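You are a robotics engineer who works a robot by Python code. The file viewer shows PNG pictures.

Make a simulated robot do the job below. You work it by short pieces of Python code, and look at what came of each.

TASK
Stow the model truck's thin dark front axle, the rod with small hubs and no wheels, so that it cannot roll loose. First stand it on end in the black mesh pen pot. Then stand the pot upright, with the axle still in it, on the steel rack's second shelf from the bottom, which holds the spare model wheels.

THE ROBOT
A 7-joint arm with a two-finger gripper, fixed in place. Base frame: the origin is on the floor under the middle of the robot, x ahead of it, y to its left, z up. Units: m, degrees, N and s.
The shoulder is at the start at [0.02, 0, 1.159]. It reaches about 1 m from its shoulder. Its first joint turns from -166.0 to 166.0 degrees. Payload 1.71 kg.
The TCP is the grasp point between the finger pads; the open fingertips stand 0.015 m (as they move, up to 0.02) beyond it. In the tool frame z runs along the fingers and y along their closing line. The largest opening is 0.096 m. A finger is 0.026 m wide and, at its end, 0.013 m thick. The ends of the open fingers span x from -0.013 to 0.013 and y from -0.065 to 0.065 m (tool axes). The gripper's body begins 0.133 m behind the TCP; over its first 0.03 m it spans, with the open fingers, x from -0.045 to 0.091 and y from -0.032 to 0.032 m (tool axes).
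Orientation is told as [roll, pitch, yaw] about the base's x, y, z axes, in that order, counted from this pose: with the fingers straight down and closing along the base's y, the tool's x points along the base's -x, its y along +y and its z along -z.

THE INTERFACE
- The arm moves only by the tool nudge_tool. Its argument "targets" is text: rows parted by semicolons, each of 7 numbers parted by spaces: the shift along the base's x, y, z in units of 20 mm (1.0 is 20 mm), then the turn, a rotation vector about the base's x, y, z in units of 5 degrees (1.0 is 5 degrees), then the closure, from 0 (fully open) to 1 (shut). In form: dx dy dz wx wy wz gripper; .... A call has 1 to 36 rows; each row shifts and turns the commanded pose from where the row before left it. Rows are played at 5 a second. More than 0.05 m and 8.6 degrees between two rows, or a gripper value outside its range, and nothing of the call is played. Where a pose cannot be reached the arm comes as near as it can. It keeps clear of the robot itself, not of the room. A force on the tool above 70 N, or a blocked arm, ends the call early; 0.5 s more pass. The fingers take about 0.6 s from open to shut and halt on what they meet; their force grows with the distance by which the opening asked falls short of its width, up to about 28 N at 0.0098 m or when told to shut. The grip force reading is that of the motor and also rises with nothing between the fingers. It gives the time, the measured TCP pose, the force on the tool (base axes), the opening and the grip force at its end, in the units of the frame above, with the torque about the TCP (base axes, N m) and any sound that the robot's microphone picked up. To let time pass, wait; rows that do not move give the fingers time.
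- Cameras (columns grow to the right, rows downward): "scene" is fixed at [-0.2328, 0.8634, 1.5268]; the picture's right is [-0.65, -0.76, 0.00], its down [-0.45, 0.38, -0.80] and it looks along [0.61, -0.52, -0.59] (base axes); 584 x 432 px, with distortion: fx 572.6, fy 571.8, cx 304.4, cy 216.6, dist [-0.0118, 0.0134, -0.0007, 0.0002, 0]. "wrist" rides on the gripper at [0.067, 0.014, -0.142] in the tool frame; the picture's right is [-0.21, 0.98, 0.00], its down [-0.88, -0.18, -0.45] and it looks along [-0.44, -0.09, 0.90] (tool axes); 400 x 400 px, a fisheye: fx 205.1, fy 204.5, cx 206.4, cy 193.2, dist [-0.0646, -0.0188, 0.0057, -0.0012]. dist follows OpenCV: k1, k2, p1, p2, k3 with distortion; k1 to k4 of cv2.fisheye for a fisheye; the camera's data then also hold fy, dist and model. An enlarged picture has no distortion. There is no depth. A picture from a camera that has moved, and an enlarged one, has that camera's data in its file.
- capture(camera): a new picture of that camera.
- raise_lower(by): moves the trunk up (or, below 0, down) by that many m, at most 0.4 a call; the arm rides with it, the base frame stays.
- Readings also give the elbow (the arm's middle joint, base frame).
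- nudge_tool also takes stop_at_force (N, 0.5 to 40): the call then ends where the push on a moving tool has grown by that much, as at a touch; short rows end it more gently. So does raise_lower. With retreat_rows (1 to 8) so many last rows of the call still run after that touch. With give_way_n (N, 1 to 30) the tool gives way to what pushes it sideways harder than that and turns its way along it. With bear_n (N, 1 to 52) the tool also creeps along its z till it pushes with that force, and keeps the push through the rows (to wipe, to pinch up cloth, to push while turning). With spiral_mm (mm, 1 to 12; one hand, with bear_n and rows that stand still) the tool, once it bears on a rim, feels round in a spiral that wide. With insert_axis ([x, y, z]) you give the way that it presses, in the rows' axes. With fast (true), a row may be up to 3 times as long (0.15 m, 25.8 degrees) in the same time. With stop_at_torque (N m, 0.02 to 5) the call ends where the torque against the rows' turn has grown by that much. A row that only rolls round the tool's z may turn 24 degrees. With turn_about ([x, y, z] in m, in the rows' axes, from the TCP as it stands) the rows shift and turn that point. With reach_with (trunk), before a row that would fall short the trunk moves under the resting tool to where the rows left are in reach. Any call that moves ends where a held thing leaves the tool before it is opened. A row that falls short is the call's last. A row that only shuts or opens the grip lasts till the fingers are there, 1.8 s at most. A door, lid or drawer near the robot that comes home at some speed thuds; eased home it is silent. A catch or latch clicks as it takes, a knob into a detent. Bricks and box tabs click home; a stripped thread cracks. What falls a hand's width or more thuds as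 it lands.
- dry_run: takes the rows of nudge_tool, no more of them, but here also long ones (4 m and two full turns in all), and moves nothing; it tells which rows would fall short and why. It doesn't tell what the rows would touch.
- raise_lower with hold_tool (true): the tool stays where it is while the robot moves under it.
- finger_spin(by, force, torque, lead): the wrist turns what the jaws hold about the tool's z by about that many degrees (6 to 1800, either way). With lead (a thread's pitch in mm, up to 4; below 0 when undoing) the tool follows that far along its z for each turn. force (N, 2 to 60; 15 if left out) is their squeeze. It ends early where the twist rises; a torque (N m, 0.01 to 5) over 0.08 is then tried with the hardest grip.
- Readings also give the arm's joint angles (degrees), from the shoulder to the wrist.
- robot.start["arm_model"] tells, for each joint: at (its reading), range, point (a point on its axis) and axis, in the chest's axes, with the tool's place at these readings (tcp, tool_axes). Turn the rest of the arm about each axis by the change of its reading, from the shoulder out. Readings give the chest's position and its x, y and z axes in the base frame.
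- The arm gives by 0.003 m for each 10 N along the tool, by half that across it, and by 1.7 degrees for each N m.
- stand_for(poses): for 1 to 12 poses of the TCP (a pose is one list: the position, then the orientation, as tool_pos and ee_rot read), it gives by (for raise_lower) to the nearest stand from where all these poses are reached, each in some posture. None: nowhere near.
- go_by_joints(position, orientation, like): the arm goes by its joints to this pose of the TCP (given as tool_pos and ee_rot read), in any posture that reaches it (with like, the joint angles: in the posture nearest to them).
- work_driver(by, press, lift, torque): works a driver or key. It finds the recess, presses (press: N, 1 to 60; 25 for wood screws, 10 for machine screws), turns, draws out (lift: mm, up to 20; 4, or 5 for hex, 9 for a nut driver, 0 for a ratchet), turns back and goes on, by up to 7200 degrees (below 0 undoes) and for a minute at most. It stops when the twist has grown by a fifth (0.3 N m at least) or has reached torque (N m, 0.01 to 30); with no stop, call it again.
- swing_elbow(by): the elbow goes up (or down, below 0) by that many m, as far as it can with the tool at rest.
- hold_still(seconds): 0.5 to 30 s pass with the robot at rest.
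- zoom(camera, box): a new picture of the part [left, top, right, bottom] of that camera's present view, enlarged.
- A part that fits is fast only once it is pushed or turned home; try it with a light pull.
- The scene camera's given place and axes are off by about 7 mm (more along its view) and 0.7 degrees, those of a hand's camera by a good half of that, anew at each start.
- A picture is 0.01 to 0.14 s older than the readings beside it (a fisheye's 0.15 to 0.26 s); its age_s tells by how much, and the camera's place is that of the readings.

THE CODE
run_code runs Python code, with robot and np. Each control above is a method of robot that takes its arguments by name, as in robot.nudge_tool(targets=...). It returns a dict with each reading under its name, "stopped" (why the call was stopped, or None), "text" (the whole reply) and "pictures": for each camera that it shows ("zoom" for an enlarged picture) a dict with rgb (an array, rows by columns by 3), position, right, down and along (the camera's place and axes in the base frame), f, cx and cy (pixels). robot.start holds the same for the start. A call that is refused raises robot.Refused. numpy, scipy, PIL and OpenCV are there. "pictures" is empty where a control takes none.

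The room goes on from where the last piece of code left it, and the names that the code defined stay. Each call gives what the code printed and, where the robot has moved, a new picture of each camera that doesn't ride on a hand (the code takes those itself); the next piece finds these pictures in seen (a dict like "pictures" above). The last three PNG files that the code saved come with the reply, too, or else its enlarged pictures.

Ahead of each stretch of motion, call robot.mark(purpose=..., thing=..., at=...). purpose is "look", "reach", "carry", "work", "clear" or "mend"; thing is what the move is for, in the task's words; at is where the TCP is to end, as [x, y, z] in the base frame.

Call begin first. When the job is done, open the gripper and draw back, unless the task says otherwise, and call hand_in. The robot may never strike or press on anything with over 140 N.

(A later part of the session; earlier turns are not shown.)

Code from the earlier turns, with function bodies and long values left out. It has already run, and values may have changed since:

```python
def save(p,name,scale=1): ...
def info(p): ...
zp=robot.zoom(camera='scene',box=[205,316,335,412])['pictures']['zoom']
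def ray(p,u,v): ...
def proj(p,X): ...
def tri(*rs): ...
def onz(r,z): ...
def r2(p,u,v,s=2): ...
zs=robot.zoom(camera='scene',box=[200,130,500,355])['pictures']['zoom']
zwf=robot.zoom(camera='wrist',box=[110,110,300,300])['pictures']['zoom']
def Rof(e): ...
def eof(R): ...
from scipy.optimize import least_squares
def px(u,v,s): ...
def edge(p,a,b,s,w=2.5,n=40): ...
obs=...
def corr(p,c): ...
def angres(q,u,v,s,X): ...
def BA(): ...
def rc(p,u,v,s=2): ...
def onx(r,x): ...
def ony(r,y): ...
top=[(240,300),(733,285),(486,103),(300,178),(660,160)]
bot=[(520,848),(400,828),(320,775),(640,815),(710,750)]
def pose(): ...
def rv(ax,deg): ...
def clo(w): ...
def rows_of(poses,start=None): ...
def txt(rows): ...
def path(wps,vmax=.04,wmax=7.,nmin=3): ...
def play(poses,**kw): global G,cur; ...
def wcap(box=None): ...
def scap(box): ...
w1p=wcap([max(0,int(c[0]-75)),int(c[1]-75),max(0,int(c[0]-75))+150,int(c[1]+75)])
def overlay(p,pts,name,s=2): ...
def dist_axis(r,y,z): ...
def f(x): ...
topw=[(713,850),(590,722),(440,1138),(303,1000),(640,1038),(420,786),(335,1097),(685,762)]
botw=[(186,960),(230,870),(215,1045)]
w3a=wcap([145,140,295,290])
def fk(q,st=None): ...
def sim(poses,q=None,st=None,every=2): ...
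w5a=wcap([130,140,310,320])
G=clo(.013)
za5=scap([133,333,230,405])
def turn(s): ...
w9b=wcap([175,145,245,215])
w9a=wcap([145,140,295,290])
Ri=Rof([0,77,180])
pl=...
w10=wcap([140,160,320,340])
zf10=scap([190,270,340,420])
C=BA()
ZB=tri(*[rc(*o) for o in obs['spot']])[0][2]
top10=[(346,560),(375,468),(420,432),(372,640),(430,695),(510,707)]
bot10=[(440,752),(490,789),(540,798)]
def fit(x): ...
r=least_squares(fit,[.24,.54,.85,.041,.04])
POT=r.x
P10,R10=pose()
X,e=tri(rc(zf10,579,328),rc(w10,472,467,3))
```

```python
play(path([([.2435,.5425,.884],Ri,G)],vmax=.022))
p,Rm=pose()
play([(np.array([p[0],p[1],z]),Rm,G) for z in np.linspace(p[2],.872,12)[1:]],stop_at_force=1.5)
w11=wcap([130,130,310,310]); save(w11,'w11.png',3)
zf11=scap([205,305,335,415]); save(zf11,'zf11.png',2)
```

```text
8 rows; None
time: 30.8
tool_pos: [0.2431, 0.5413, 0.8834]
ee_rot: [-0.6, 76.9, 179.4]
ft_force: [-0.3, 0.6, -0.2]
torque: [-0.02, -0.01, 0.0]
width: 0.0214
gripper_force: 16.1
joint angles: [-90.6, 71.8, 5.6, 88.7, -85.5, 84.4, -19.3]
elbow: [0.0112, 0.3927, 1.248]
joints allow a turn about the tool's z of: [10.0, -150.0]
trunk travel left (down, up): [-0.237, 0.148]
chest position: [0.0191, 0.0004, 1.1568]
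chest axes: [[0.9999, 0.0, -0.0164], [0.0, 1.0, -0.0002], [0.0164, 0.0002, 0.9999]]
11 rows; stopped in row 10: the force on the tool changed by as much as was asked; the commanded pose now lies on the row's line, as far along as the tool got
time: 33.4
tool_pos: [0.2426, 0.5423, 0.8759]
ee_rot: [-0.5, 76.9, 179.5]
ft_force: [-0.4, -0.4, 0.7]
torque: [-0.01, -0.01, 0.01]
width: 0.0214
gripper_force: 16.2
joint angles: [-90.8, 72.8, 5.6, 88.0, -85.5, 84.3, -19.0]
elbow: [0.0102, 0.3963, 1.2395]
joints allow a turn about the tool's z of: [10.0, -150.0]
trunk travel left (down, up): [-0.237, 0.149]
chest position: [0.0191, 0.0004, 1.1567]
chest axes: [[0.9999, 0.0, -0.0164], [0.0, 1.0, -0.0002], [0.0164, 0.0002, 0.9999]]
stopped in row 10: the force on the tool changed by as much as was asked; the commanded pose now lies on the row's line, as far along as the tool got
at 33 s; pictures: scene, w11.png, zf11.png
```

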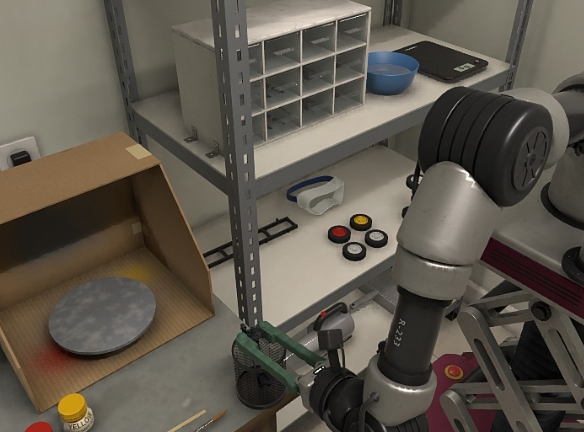

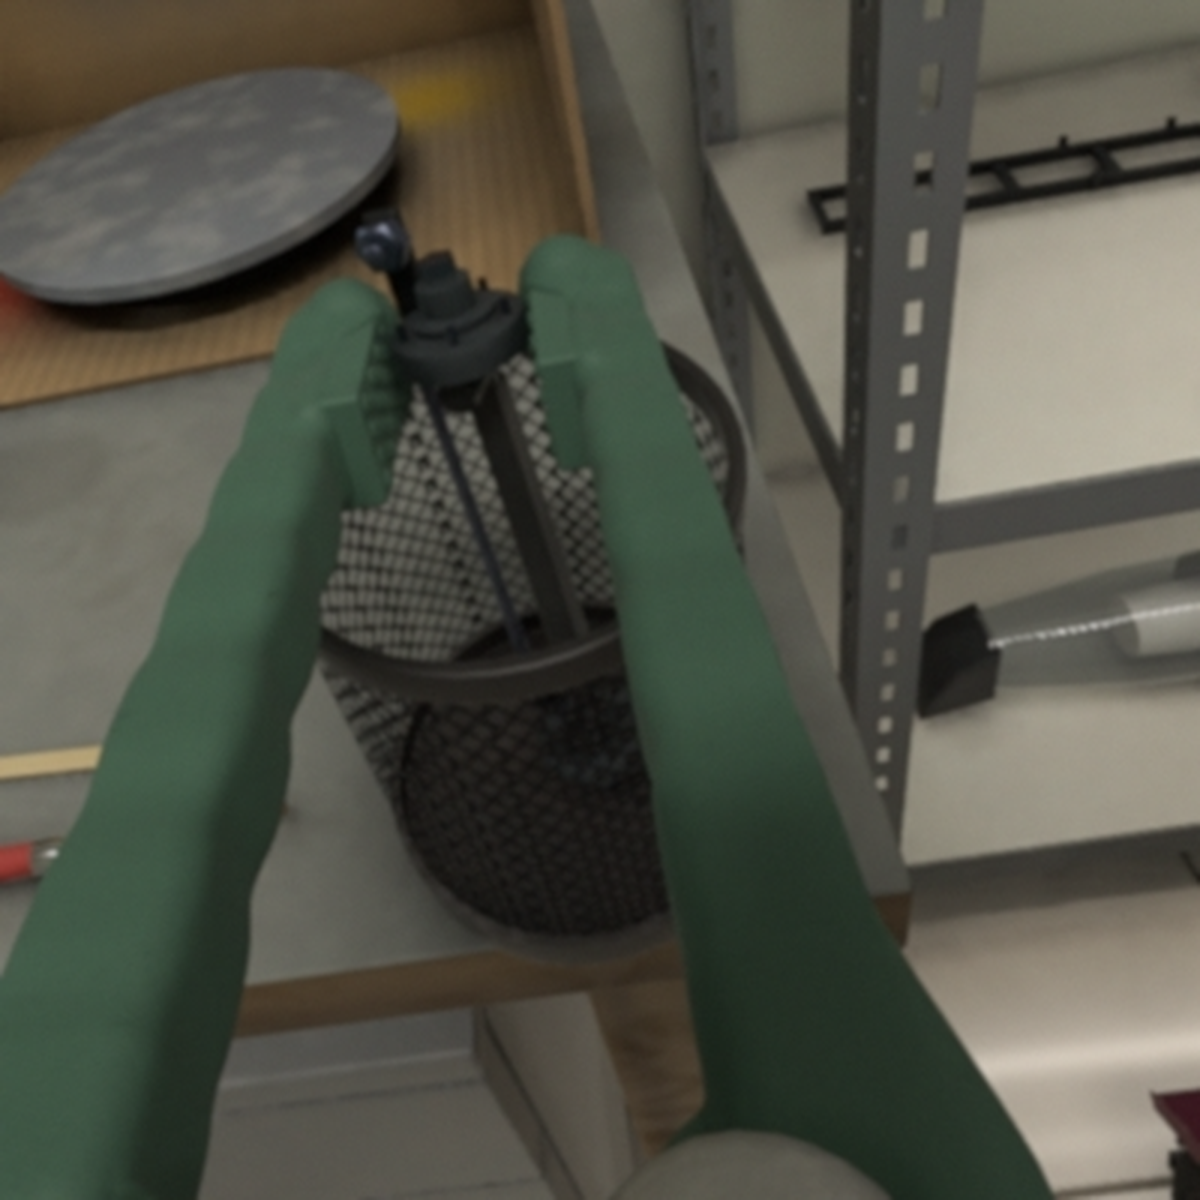

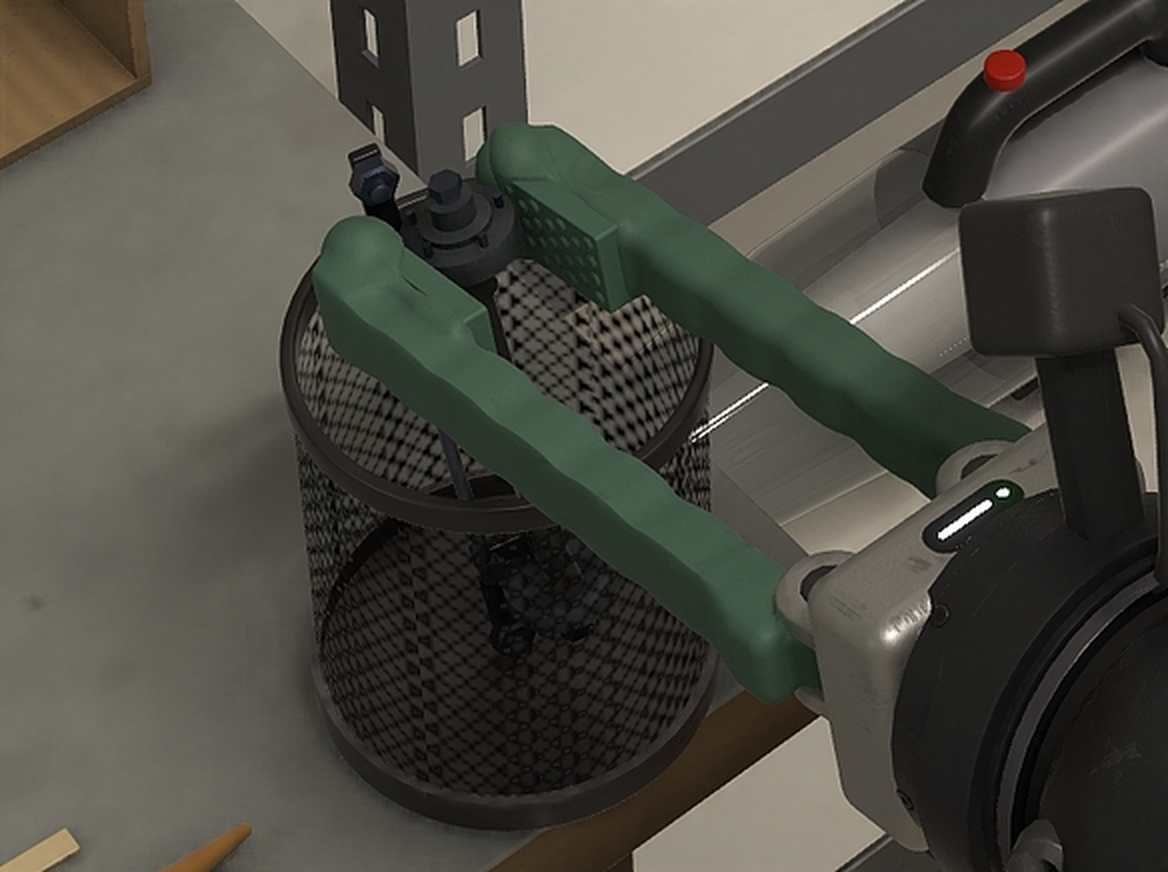

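```python
robot.mark(purpose='clear',thing='front axle',at=[.208,.5423,.882])
p,Rm=pose()
play([(p+np.array([dx,0,dz]),Rm,clo(w)) for dx,dz,w in[(0,0,.022),(0,0,.028),(0,.001,.034),(-.001,.003,.038),(-.008,.005,.05),(-.02,.006,.07),(-.031,.006,.09),(-.035,.006,.096)]])
w12=wcap([110,110,310,310]); save(w12,'w12.png',3)
zf12=scap([205,305,335,415]); save(zf12,'zf12.png',2)
```

```text
8 rows; None
time: 36.2
tool_pos: [0.2099, 0.5437, 0.8828]
ee_rot: [-0.3, 77.0, 179.7]
ft_force: [-0.3, 1.1, 0.4]
torque: [-0.01, 0.0, -0.02]
width: 0.0956
gripper_force: 0.1
joint angles: [-89.7, 73.0, 12.3, 87.4, -86.9, 90.8, -19.3]
elbow: [0.0152, 0.3948, 1.2377]
joints allow a turn about the tool's z of: [60.0, -150.0]
trunk travel left (down, up): [-0.237, 0.149]
chest position: [0.019, 0.0004, 1.1567]
chest axes: [[0.9999, 0.0, -0.0164], [0.0, 1.0, -0.0001], [0.0164, 0.0001, 0.9999]]
at 36 s; pictures: scene, w12.png, zf12.png
```

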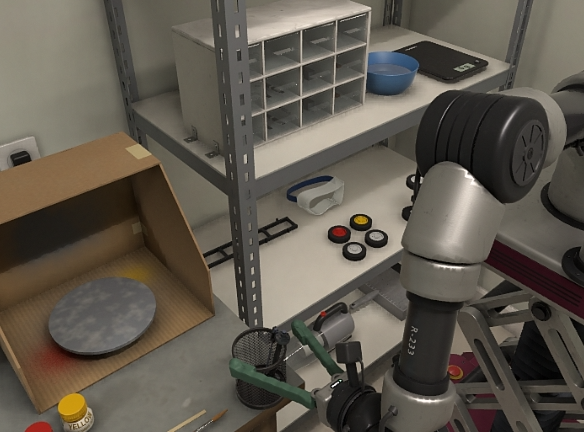

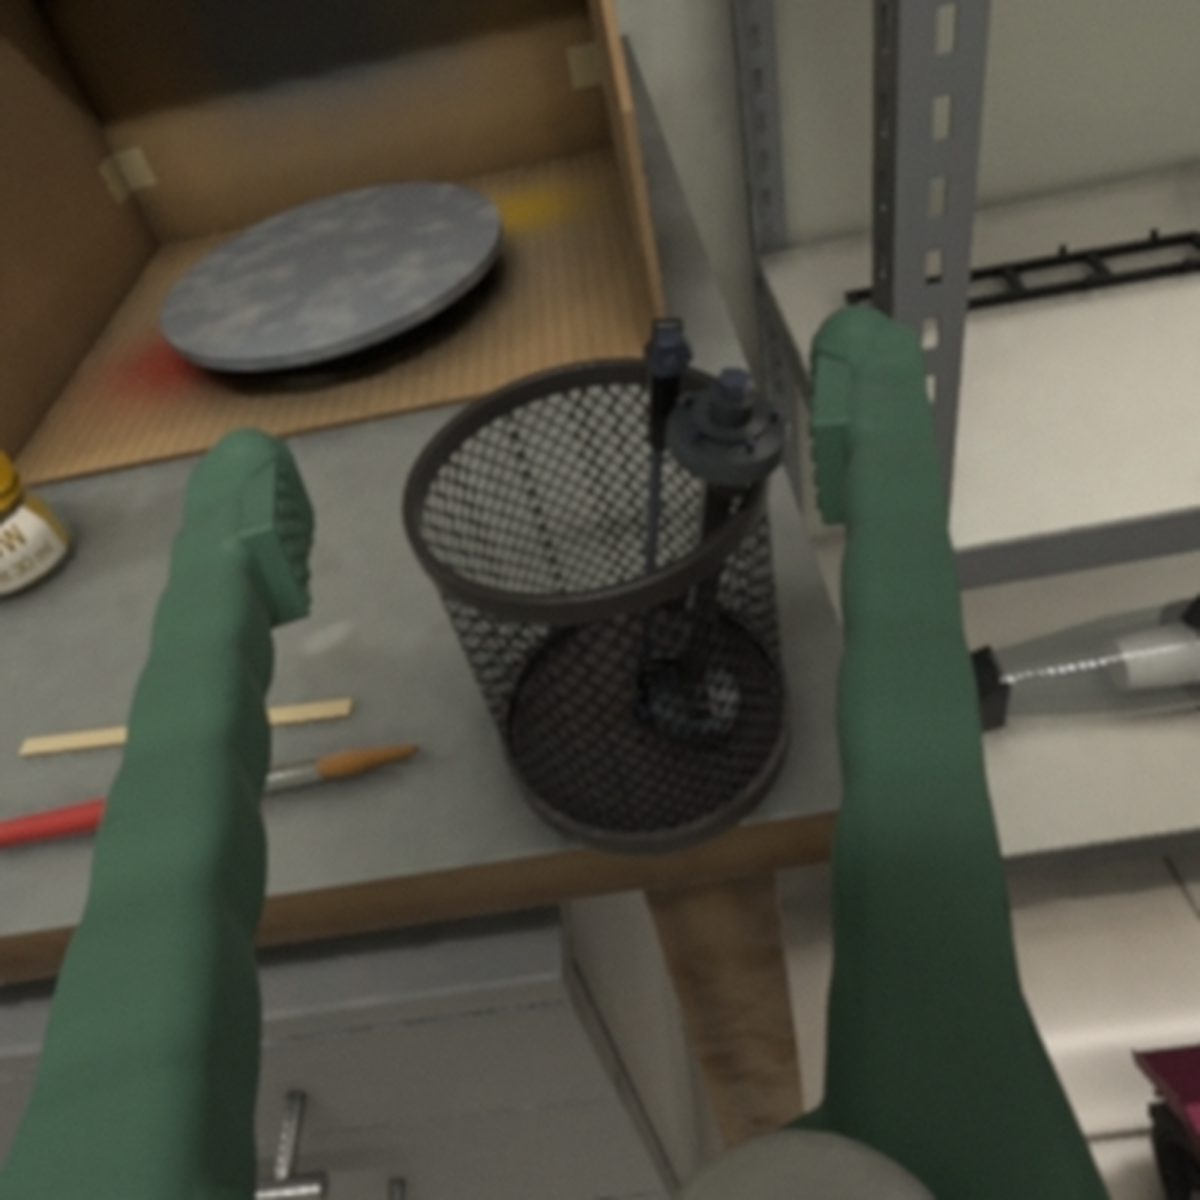

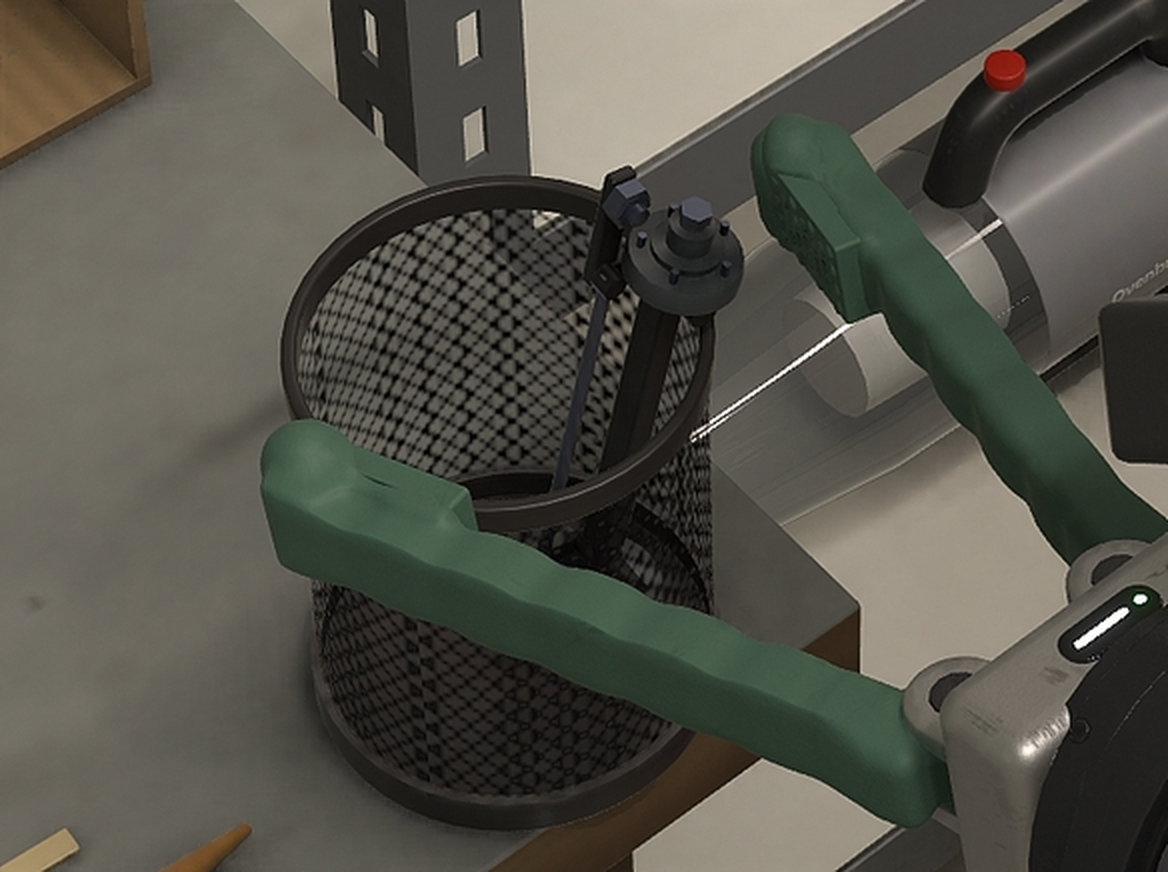

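```python
th=np.linspace(0,2*np.pi,48)
pts=[[POT[0]+rr*np.cos(t),POT[1]+rr*np.sin(t),zz] for t in th for rr,zz in[(POT[3],POT[2]-.002),(POT[4],ZB)]]
P12,R12=pose(); pts+=[P12+R12@np.array([x,y,-.0231]) for x in(-.0085,.0085) for y in(-.042,.042)]
overlay(w12,pts,'o.png',3)
# shelf front edge: planes through its line in several views
def lineplane(p,a,b,s):
    A,B,e=edge(p,a,b,s); q=corr(p,C); o,d=ray(q,*((A+B)/2)); return o[[0,2]],d[[0,2]]/np.linalg.norm(d[[0,2]]),e
ls=[lineplane(zs,(300,760),(1020,312),2),lineplane(zwf,(30,333),(1060,107),3),lineplane(w11,(945,502),(1190,463),3),lineplane(w10,(770,374),(1190,305),3)]
A=np.array([[d[1],-d[0]] for o,d,e in ls]); b=np.array([d[1]*o[0]-d[0]*o[1] for o,d,e in ls]); sol=np.linalg.lstsq(A,b,rcond=None)[0]; print('shelf edge x,z',sol,A@sol-b,[l[2] for l in ls])
for pit in (77,72):
    Rp=Rof([0,pit,180])
    key=[([.243,.5423,.83],Rp,0),([.25,.54,.86],Rp,.3),([.33,.38,.86],Rp,.3),([.40,.26,.76],Rp,.3),([.47,.20,.65],Rp,.3),([.585,.19,.62],Rp,.3),([.585,.19,.595],Rp,.3),([.45,.19,.63],Rp,0)]
    print(robot.dry_run(targets=txt(rows_of(key)))['text'])
    sim(path(key),every=3)
```

```text
shelf edge x,z [0.5018 0.5273] [-0.0002 -0.0001 -0.0002  0.0004] [np.float64(0.04177969631276876), np.float64(0.041538774714601656), np.float64(0.05571725995730707), np.float64(0.05918155621633436)]
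every row is in reach
0 [0.214 0.544 0.872] [-88.  74.  12.  87. -88.  89. -19.] el [0.03 0.4  1.23] wr [-0.04  0.54  0.93] 0.0
3 [0.248 0.541 0.853] [-86.  76.  10.  86. -91.  86. -18.] el [0.04 0.4  1.22] wr [-0.    0.54  0.91] 0.0
6 [0.287 0.473 0.86 ] [-82.  72.   8. 101. -95.  84.  -7.] el [0.07 0.39 1.25] wr [0.04 0.47 0.92] 0.0
9 [0.335 0.37  0.859] [ -77.   70.    3.  119. -103.   82.    9.] el [0.11 0.38 1.26] wr [0.08 0.37 0.92] 0.0
12 [0.375 0.295 0.804] [ -72.   80.   -1.  122. -112.   83.   21.] el [0.15 0.38 1.19] wr [0.13 0.3  0.86] 0.0
15 [0.418 0.238 0.726] [ -67.   93.   -7.  115. -120.   84.   28.] el [0.18 0.37 1.1 ] wr [0.17 0.24 0.78] 0.0
18 [0.469 0.2   0.65 ] [ -61.  104.  -12.  101. -125.   80.   29.] el [0.21 0.33 1.02] wr [0.22 0.2  0.71] 0.0
21 [0.578 0.19  0.628] [ -52.  107.  -20.   86. -131.   70.   24.] el [0.26 0.29 1.  ] wr [0.33 0.19 0.69] 0.0
24 [0.561 0.19  0.597] [ -52.  111.  -18.   82. -129.   71.   22.] el [0.25 0.28 0.98] wr [0.31 0.19 0.66] 0.0
27 [0.46  0.19  0.626] [ -60.  108.  -11.   98. -124.   82.   29.] el [0.21 0.32 1.  ] wr [0.21 0.19 0.68] 0.0
28 [0.45 0.19 0.63] [ -61.  107.  -10.  100. -123.   83.   29.] el [0.21 0.32 1.  ] wr [0.2  0.19 0.69] 0.0
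every row is in reach
0 [0.214 0.544 0.872] [-88.  74.  12.  87. -88.  88. -19.] el [0.03 0.4  1.23] wr [-0.04  0.54  0.93] 0.0
3 [0.248 0.541 0.853] [-84.  73.  12.  89. -91.  83. -19.] el [0.06 0.4  1.24] wr [0.   0.54 0.93] 0.0
6 [0.287 0.473 0.86 ] [-80.  69.   9. 103. -95.  80.  -9.] el [0.08 0.39 1.26] wr [0.04 0.47 0.94] 0.0
9 [0.335 0.37  0.859] [ -74.   67.    5.  121. -105.   79.    7.] el [0.12 0.37 1.28] wr [0.09 0.37 0.94] 0.0
12 [0.375 0.295 0.804] [ -69.   77.    0.  124. -116.   80.   20.] el [0.16 0.37 1.21] wr [0.13 0.3  0.88] 0.0
15 [0.418 0.238 0.726] [ -64.   90.   -5.  118. -124.   81.   27.] el [0.2  0.36 1.12] wr [0.17 0.24 0.81] 0.0
18 [0.469 0.2   0.65 ] [ -58.  101.  -11.  105. -130.   78.   28.] el [0.23 0.33 1.05] wr [0.22 0.2  0.73] 0.0
21 [0.578 0.19  0.628] [ -50.  103.  -18.   90. -136.   68.   23.] el [0.28 0.28 1.03] wr [0.33 0.19 0.71] 0.0
24 [0.561 0.19  0.597] [ -50.  108.  -17.   86. -134.   69.   22.] el [0.27 0.28 1.  ] wr [0.32 0.19 0.68] 0.0
27 [0.46  0.19  0.626] [ -58.  105.  -10.  102. -129.   80.   28.] el [0.23 0.32 1.02] wr [0.22 0.19 0.71] 0.0
28 [0.45 0.19 0.63] [ -58.  104.   -9.  104. -129.   81.   29.] el [0.23 0.32 1.02] wr [0.21 0.19 0.71] 0.0
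at 36 s; pictures: scene, o.png
```

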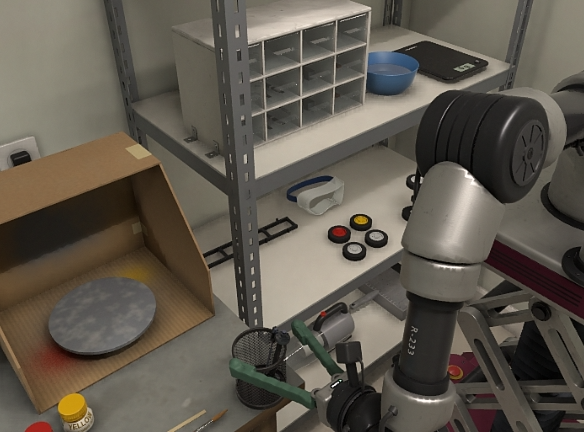

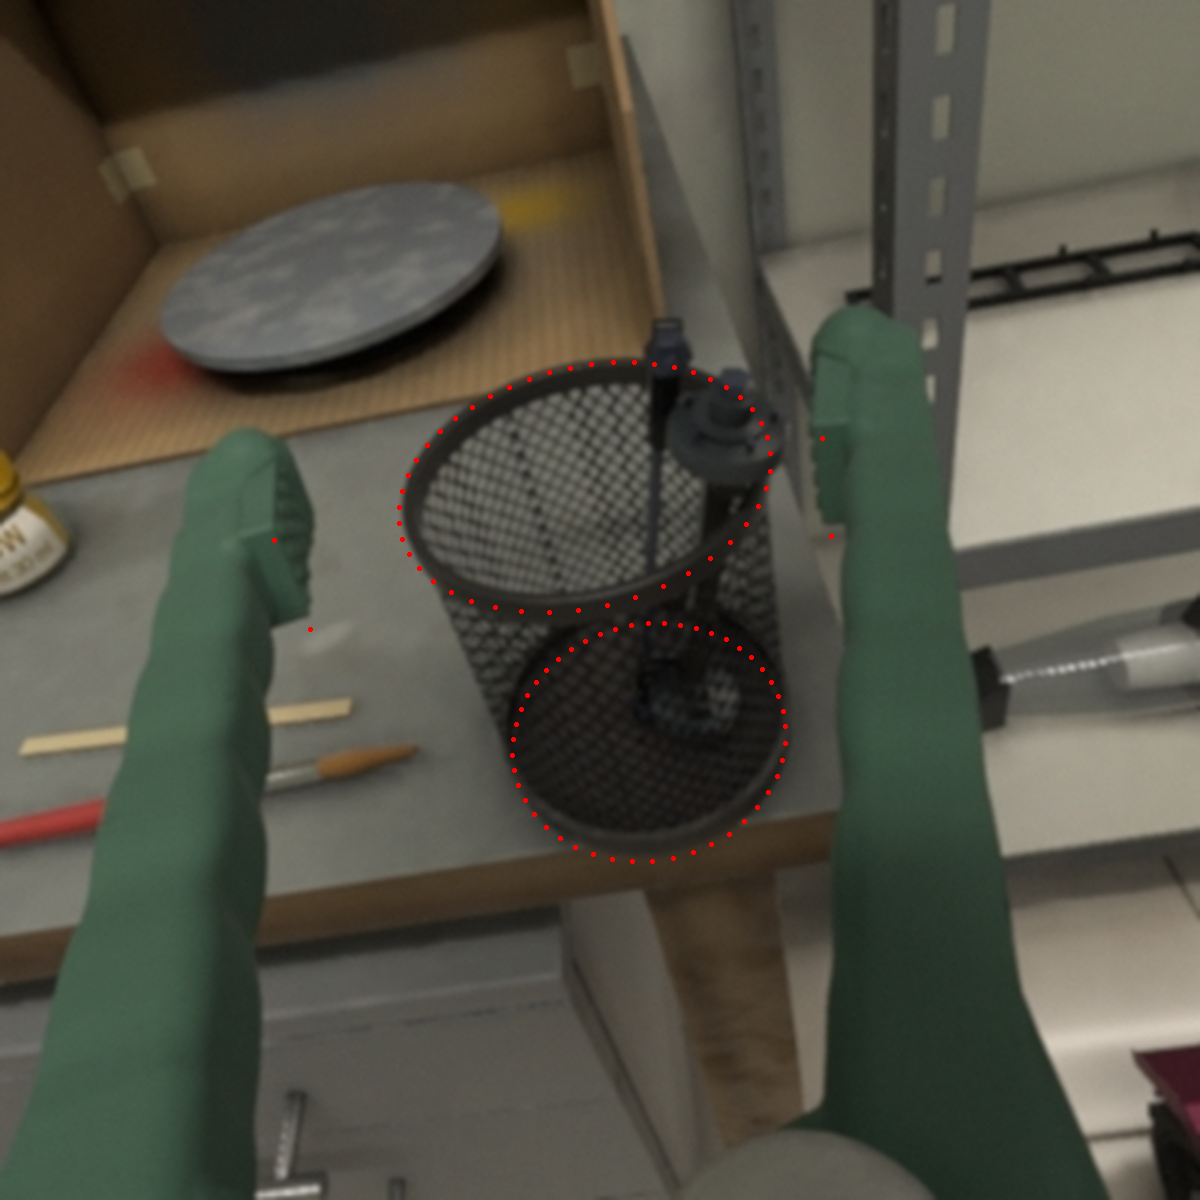

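```python
Rp=Rof([0,77,180])
robot.mark(purpose='reach',thing='black mesh pen pot',at=[.2435,.5423,.831])
play(path([([.214,.5423,.842],Rp,0),([.2435,.5423,.831],Rp,0)],vmax=.016))
w13=wcap([110,110,310,310]); save(w13,'w13.png',3)
zf13=scap([205,305,335,415]); save(zf13,'zf13.png',2)
```

```text
7 rows; None
time: 37.9
tool_pos: [0.2421, 0.5409, 0.83]
ee_rot: [-0.3, 77.0, 179.7]
ft_force: [0.2, -0.4, -0.7]
torque: [-0.02, -0.01, 0.01]
width: 0.0956
gripper_force: 0.0
joint angles: [-88.0, 79.4, 9.6, 83.2, -89.5, 87.5, -17.6]
elbow: [0.0255, 0.4013, 1.1947]
joints allow a turn about the tool's z of: [190.0, -150.0]
trunk travel left (down, up): [-0.237, 0.149]
chest position: [0.0192, 0.0003, 1.1567]
chest axes: [[0.9999, 0.0, -0.0165], [0.0, 1.0, -0.0001], [0.0165, 0.0001, 0.9999]]
at 38 s; pictures: scene, w13.png, zf13.png
```

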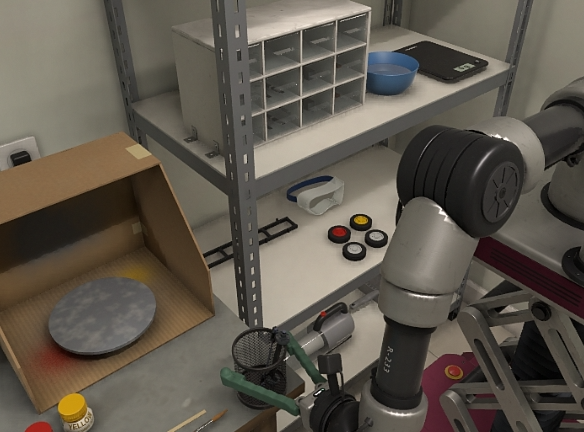

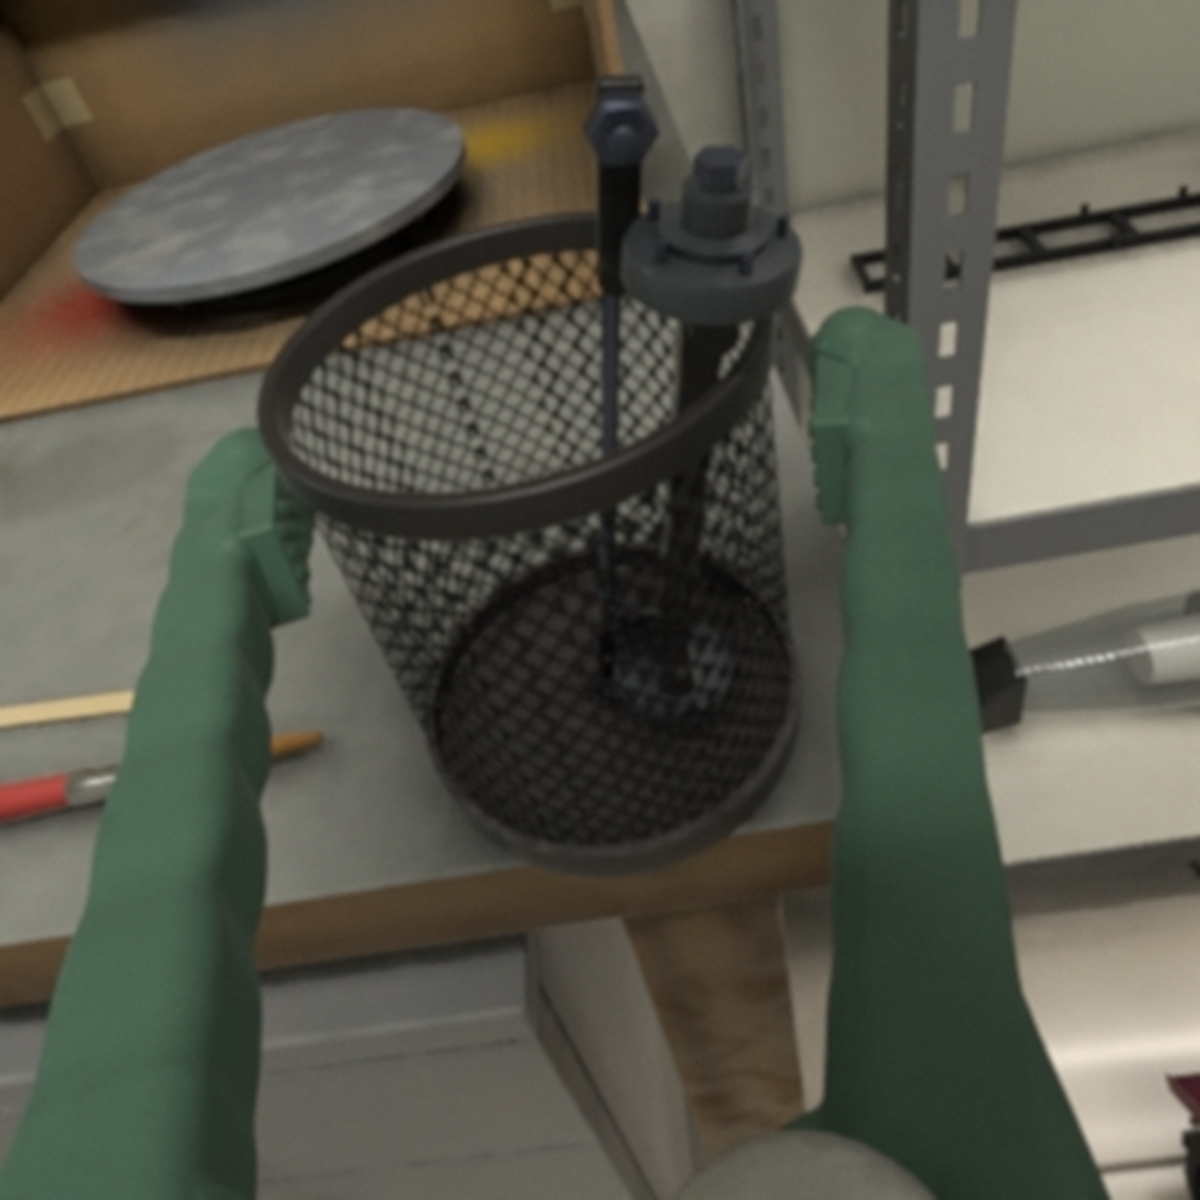

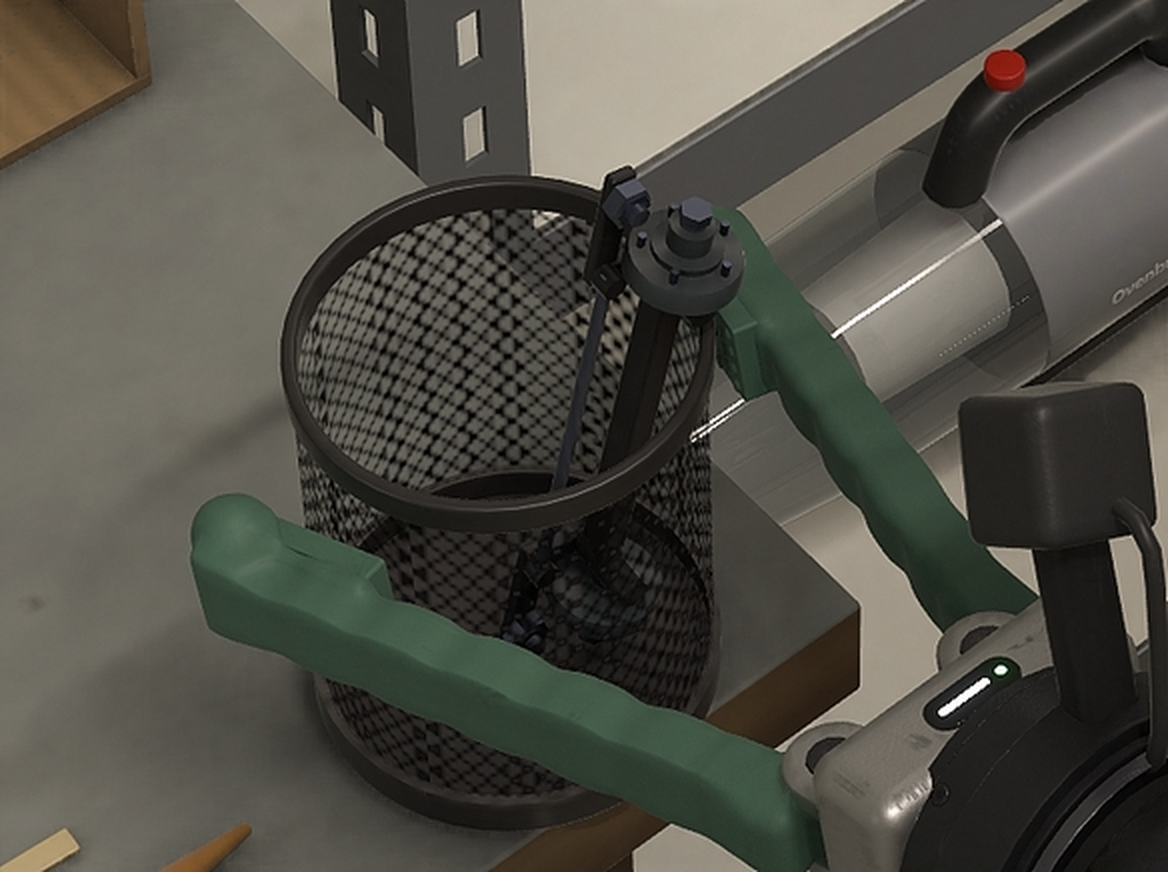

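```python
p,Rm=pose()
play([(p+np.array([0,.0018,0]),Rm,clo(w)) for w in(.093,.088,.083,.079,.075,.075)])
w14=wcap([110,110,310,310]); save(w14,'w14.png',3)
zf14=scap([205,305,335,415]); save(zf14,'zf14.png',2)
```

```text
6 rows; None
time: 39.3
tool_pos: [0.2416, 0.5436, 0.83]
ee_rot: [-0.1, 76.9, -180.0]
ft_force: [0.2, 0.8, 2.3]
mean force: [0.37, 0.66, 1.15]
torque: [0.01, 0.03, 0.0]
width: 0.0853
gripper_force: 27.2
joint angles: [-88.0, 79.4, 9.7, 82.7, -89.4, 87.5, -18.0]
elbow: [0.0283, 0.4038, 1.1933]
joints allow a turn about the tool's z of: [190.0, -150.0]
trunk travel left (down, up): [-0.237, 0.149]
chest position: [0.0191, 0.0003, 1.1567]
chest axes: [[0.9999, 0.0, -0.0164], [0.0, 1.0, 0.0], [0.0164, 0.0, 0.9999]]
at 39 s; pictures: scene, w14.png, zf14.png
```

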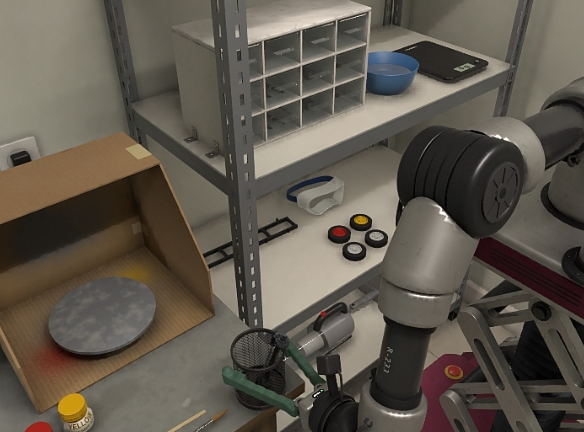

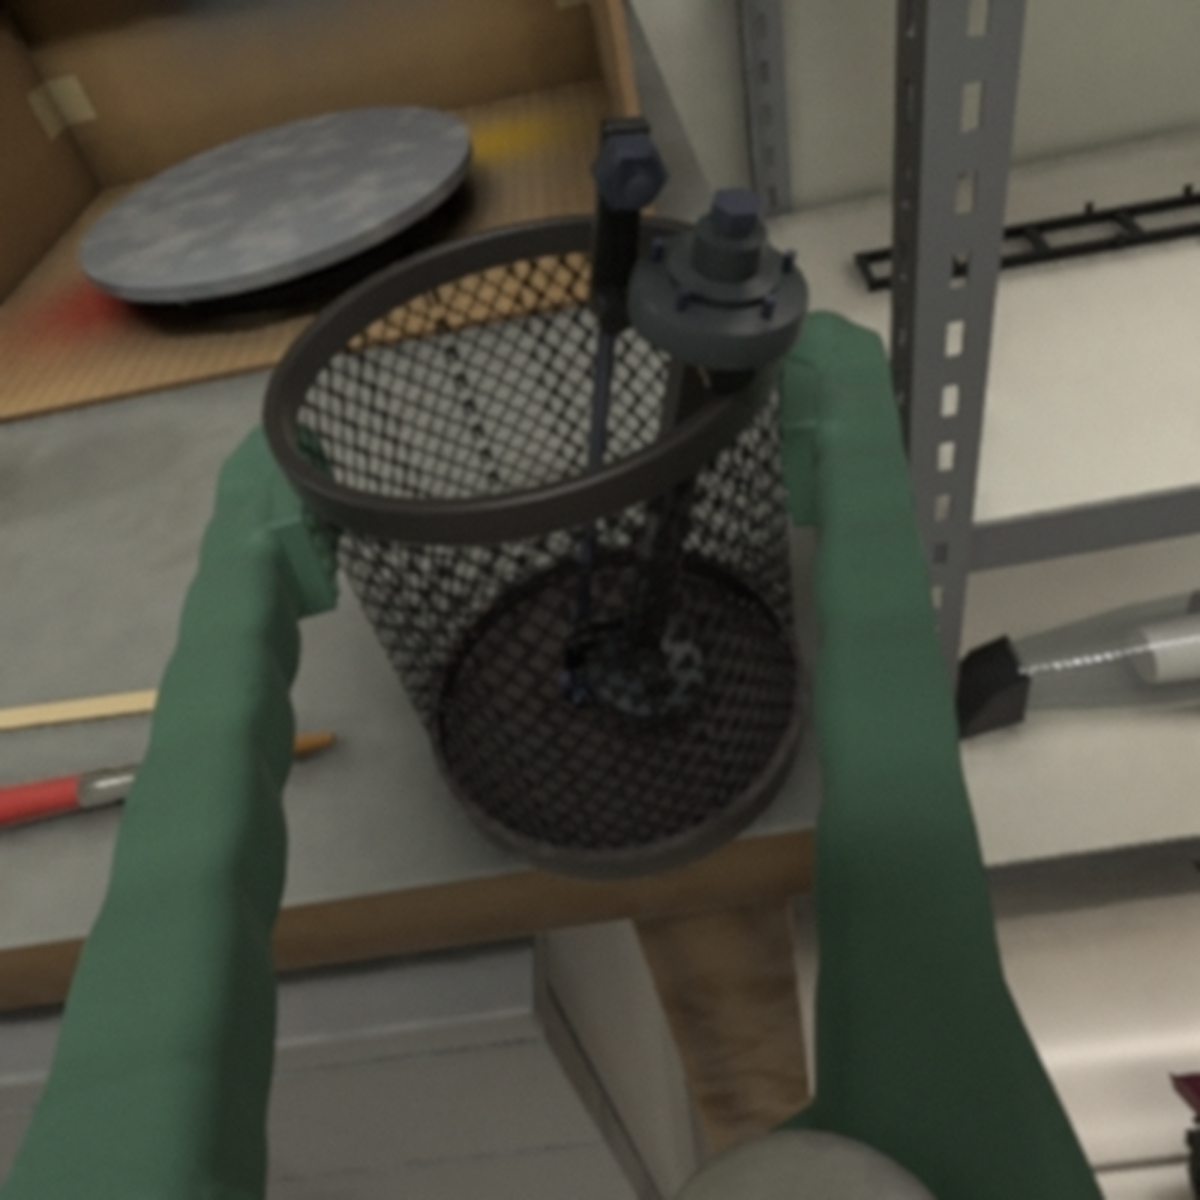

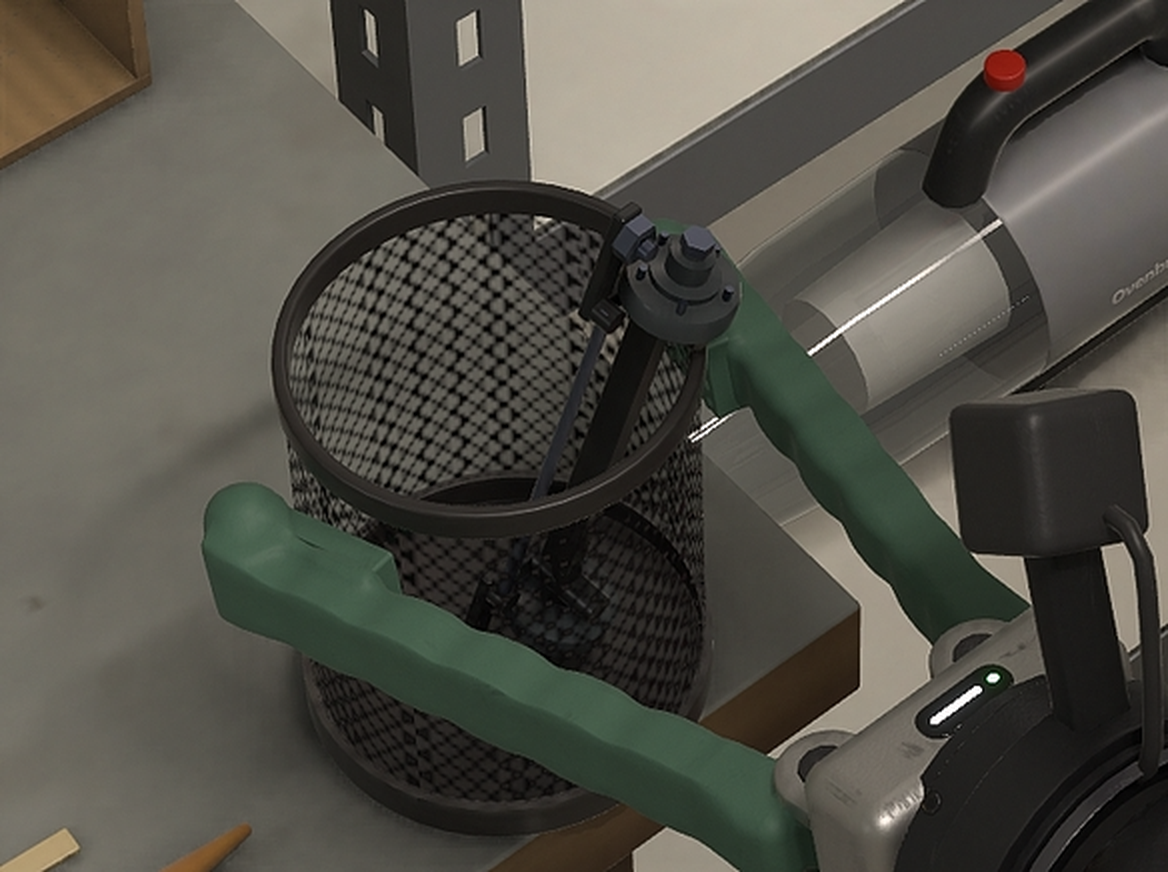

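```python
robot.mark(purpose='carry',thing='black mesh pen pot with the axle',at=[.59,.2,.597])
p,Rm=pose()
play(path([(p+np.array([.004,-.001,.014]),Rm,G),(p+np.array([.03,-.02,.028]),Rm,G)],vmax=.011))
w15=wcap([110,110,310,310]); save(w15,'w15.png',3)
zf15=scap([205,285,335,395]); save(zf15,'zf15.png',2)
```

```text
7 rows; None
time: 41.2
tool_pos: [0.2714, 0.5229, 0.8575]
ee_rot: [1.4, 77.1, -179.2]
ft_force: [0.5, 0.6, -2.2]
torque: [0.01, -0.04, -0.01]
width: 0.0853
gripper_force: 26.7
joint angles: [-85.6, 74.4, 8.3, 90.6, -90.6, 85.7, -15.7]
elbow: [0.0443, 0.3962, 1.2279]
joints allow a turn about the tool's z of: [190.0, -150.0]
trunk travel left (down, up): [-0.237, 0.149]
chest position: [0.0191, 0.0005, 1.1567]
chest axes: [[0.9999, 0.0, -0.0165], [0.0, 1.0, -0.0003], [0.0165, 0.0003, 0.9999]]
at 41 s; pictures: scene, w15.png, zf15.png
```

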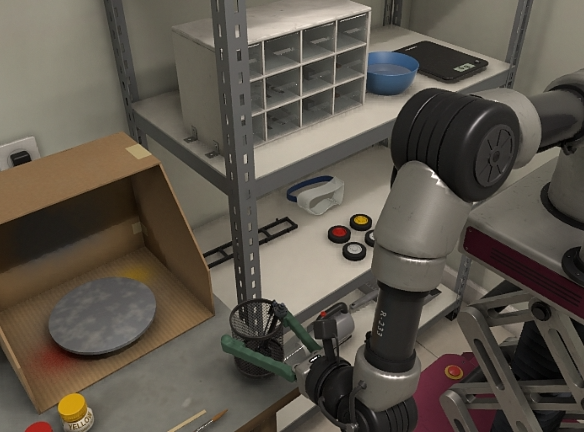

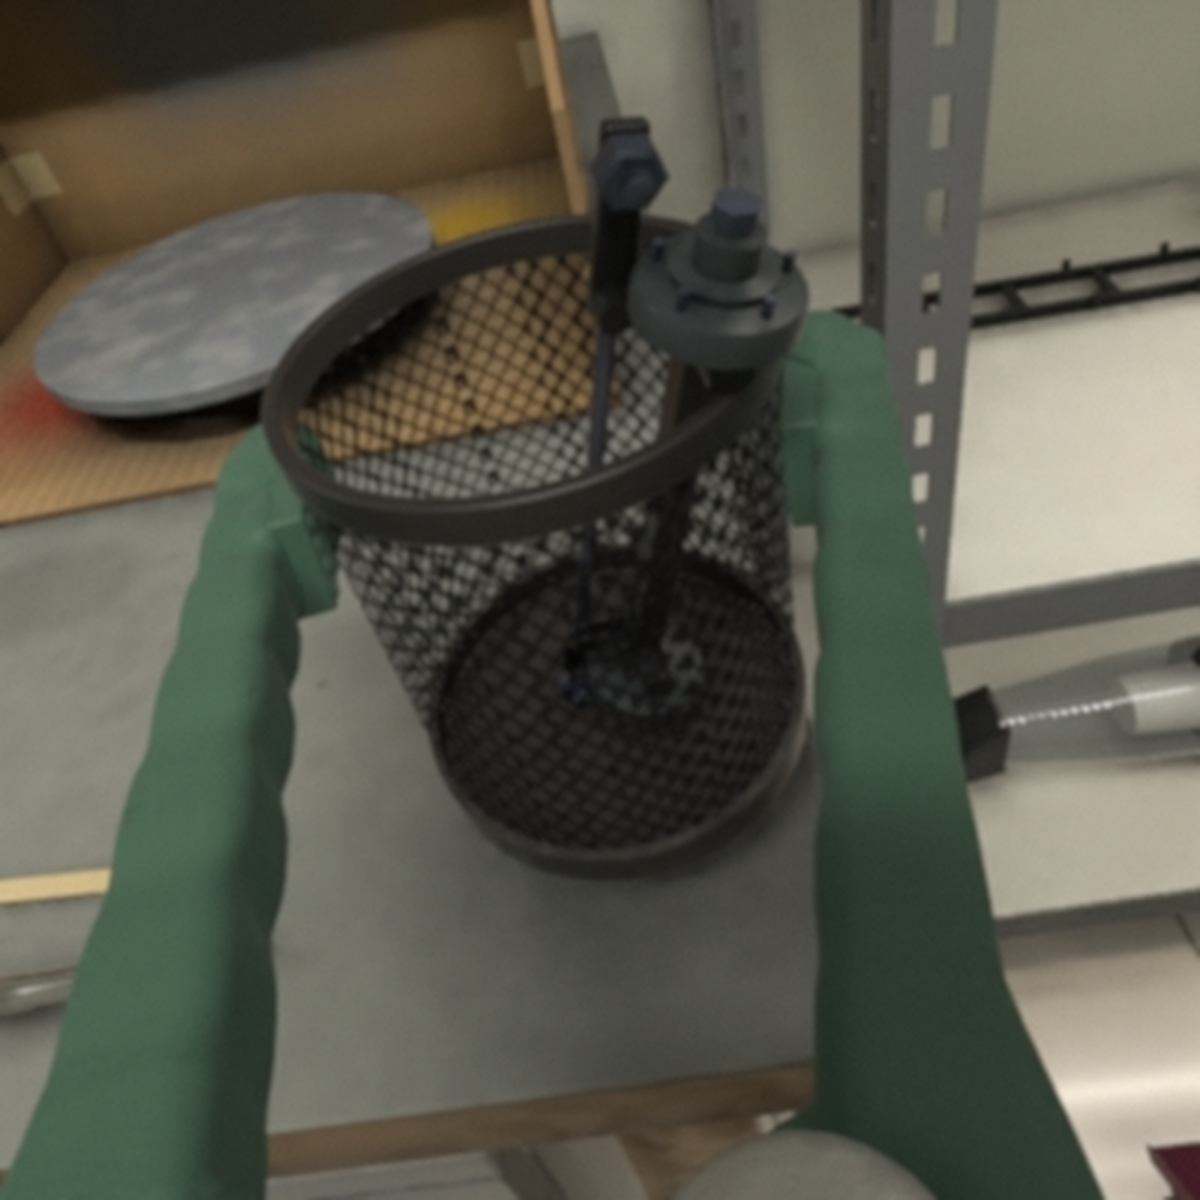

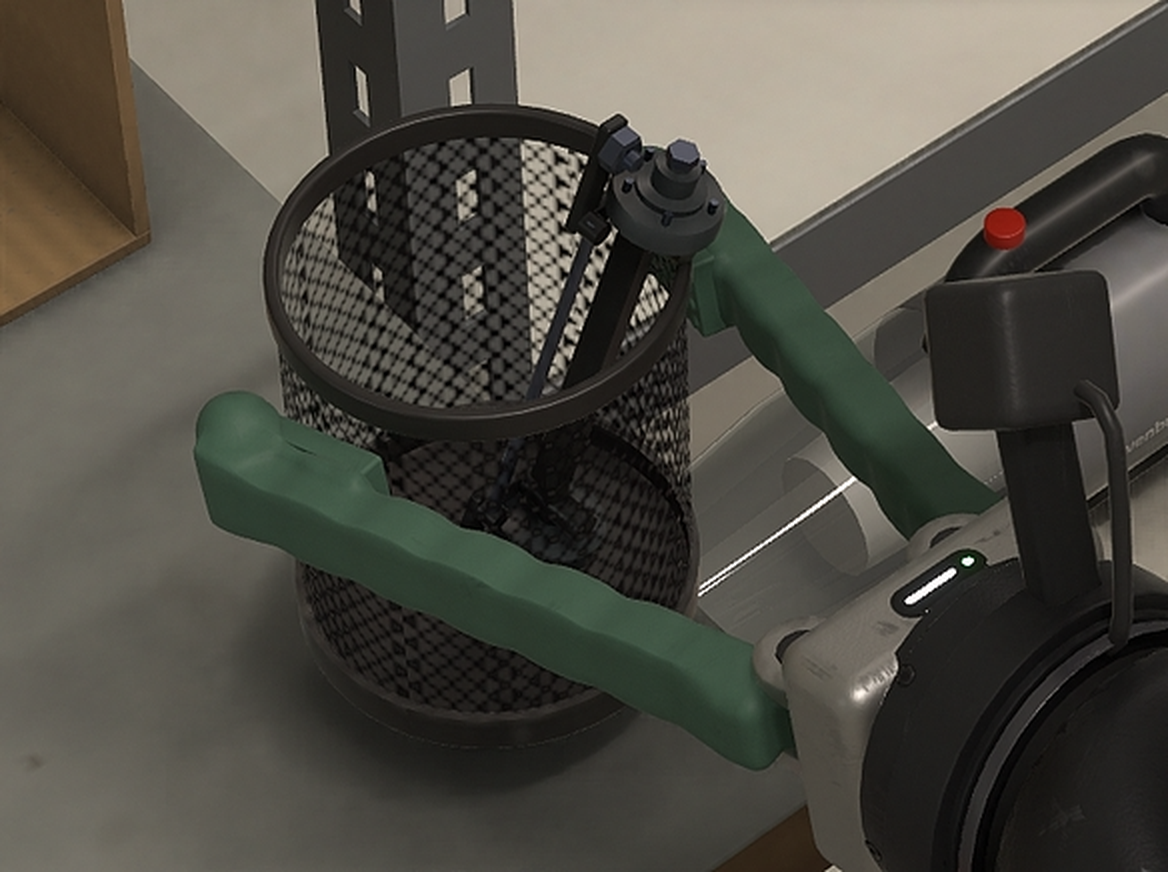

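```python
Ru=w14['tool'][1]
pl=path([([.34,.39,.855],Ru,G),([.415,.285,.76],Ru,G),([.495,.225,.655],Ru,G),([.595,.20,.614],Ru,G)],vmax=.028)
t=robot.dry_run(targets=txt(rows_of(pl)))['text']; print(len(pl),t)
if 'every row is in reach' in t:
    play(pl)
    w16=wcap(); save(w16,'w16.png',2)
    w16a=wcap([110,110,310,310]); save(w16a,'w16a.png',3)
    zf16=scap([235,225,375,330]); save(zf16,'zf16.png',2)
```

```text
24 every row is in reach
24 rows; None
time: 47.2
tool_pos: [0.5951, 0.2009, 0.6148]
ee_rot: [-0.3, 77.0, -179.8]
ft_force: [-0.4, 0.1, -1.4]
torque: [0.01, -0.01, 0.03]
width: 0.0853
gripper_force: 26.8
joint angles: [-52.0, 107.9, -19.7, 83.5, -130.4, 70.0, 21.9]
elbow: [0.2591, 0.2828, 0.9992]
joints allow a turn about the tool's z of: [180.0, -90.0]
trunk travel left (down, up): [-0.237, 0.149]
chest position: [0.0198, 0.0002, 1.1574]
chest axes: [[0.9999, 0.0, -0.0167], [0.0, 1.0, -0.0001], [0.0167, 0.0001, 0.9999]]
at 47 s; pictures: scene, w16.png, w16a.png, zf16.png
```

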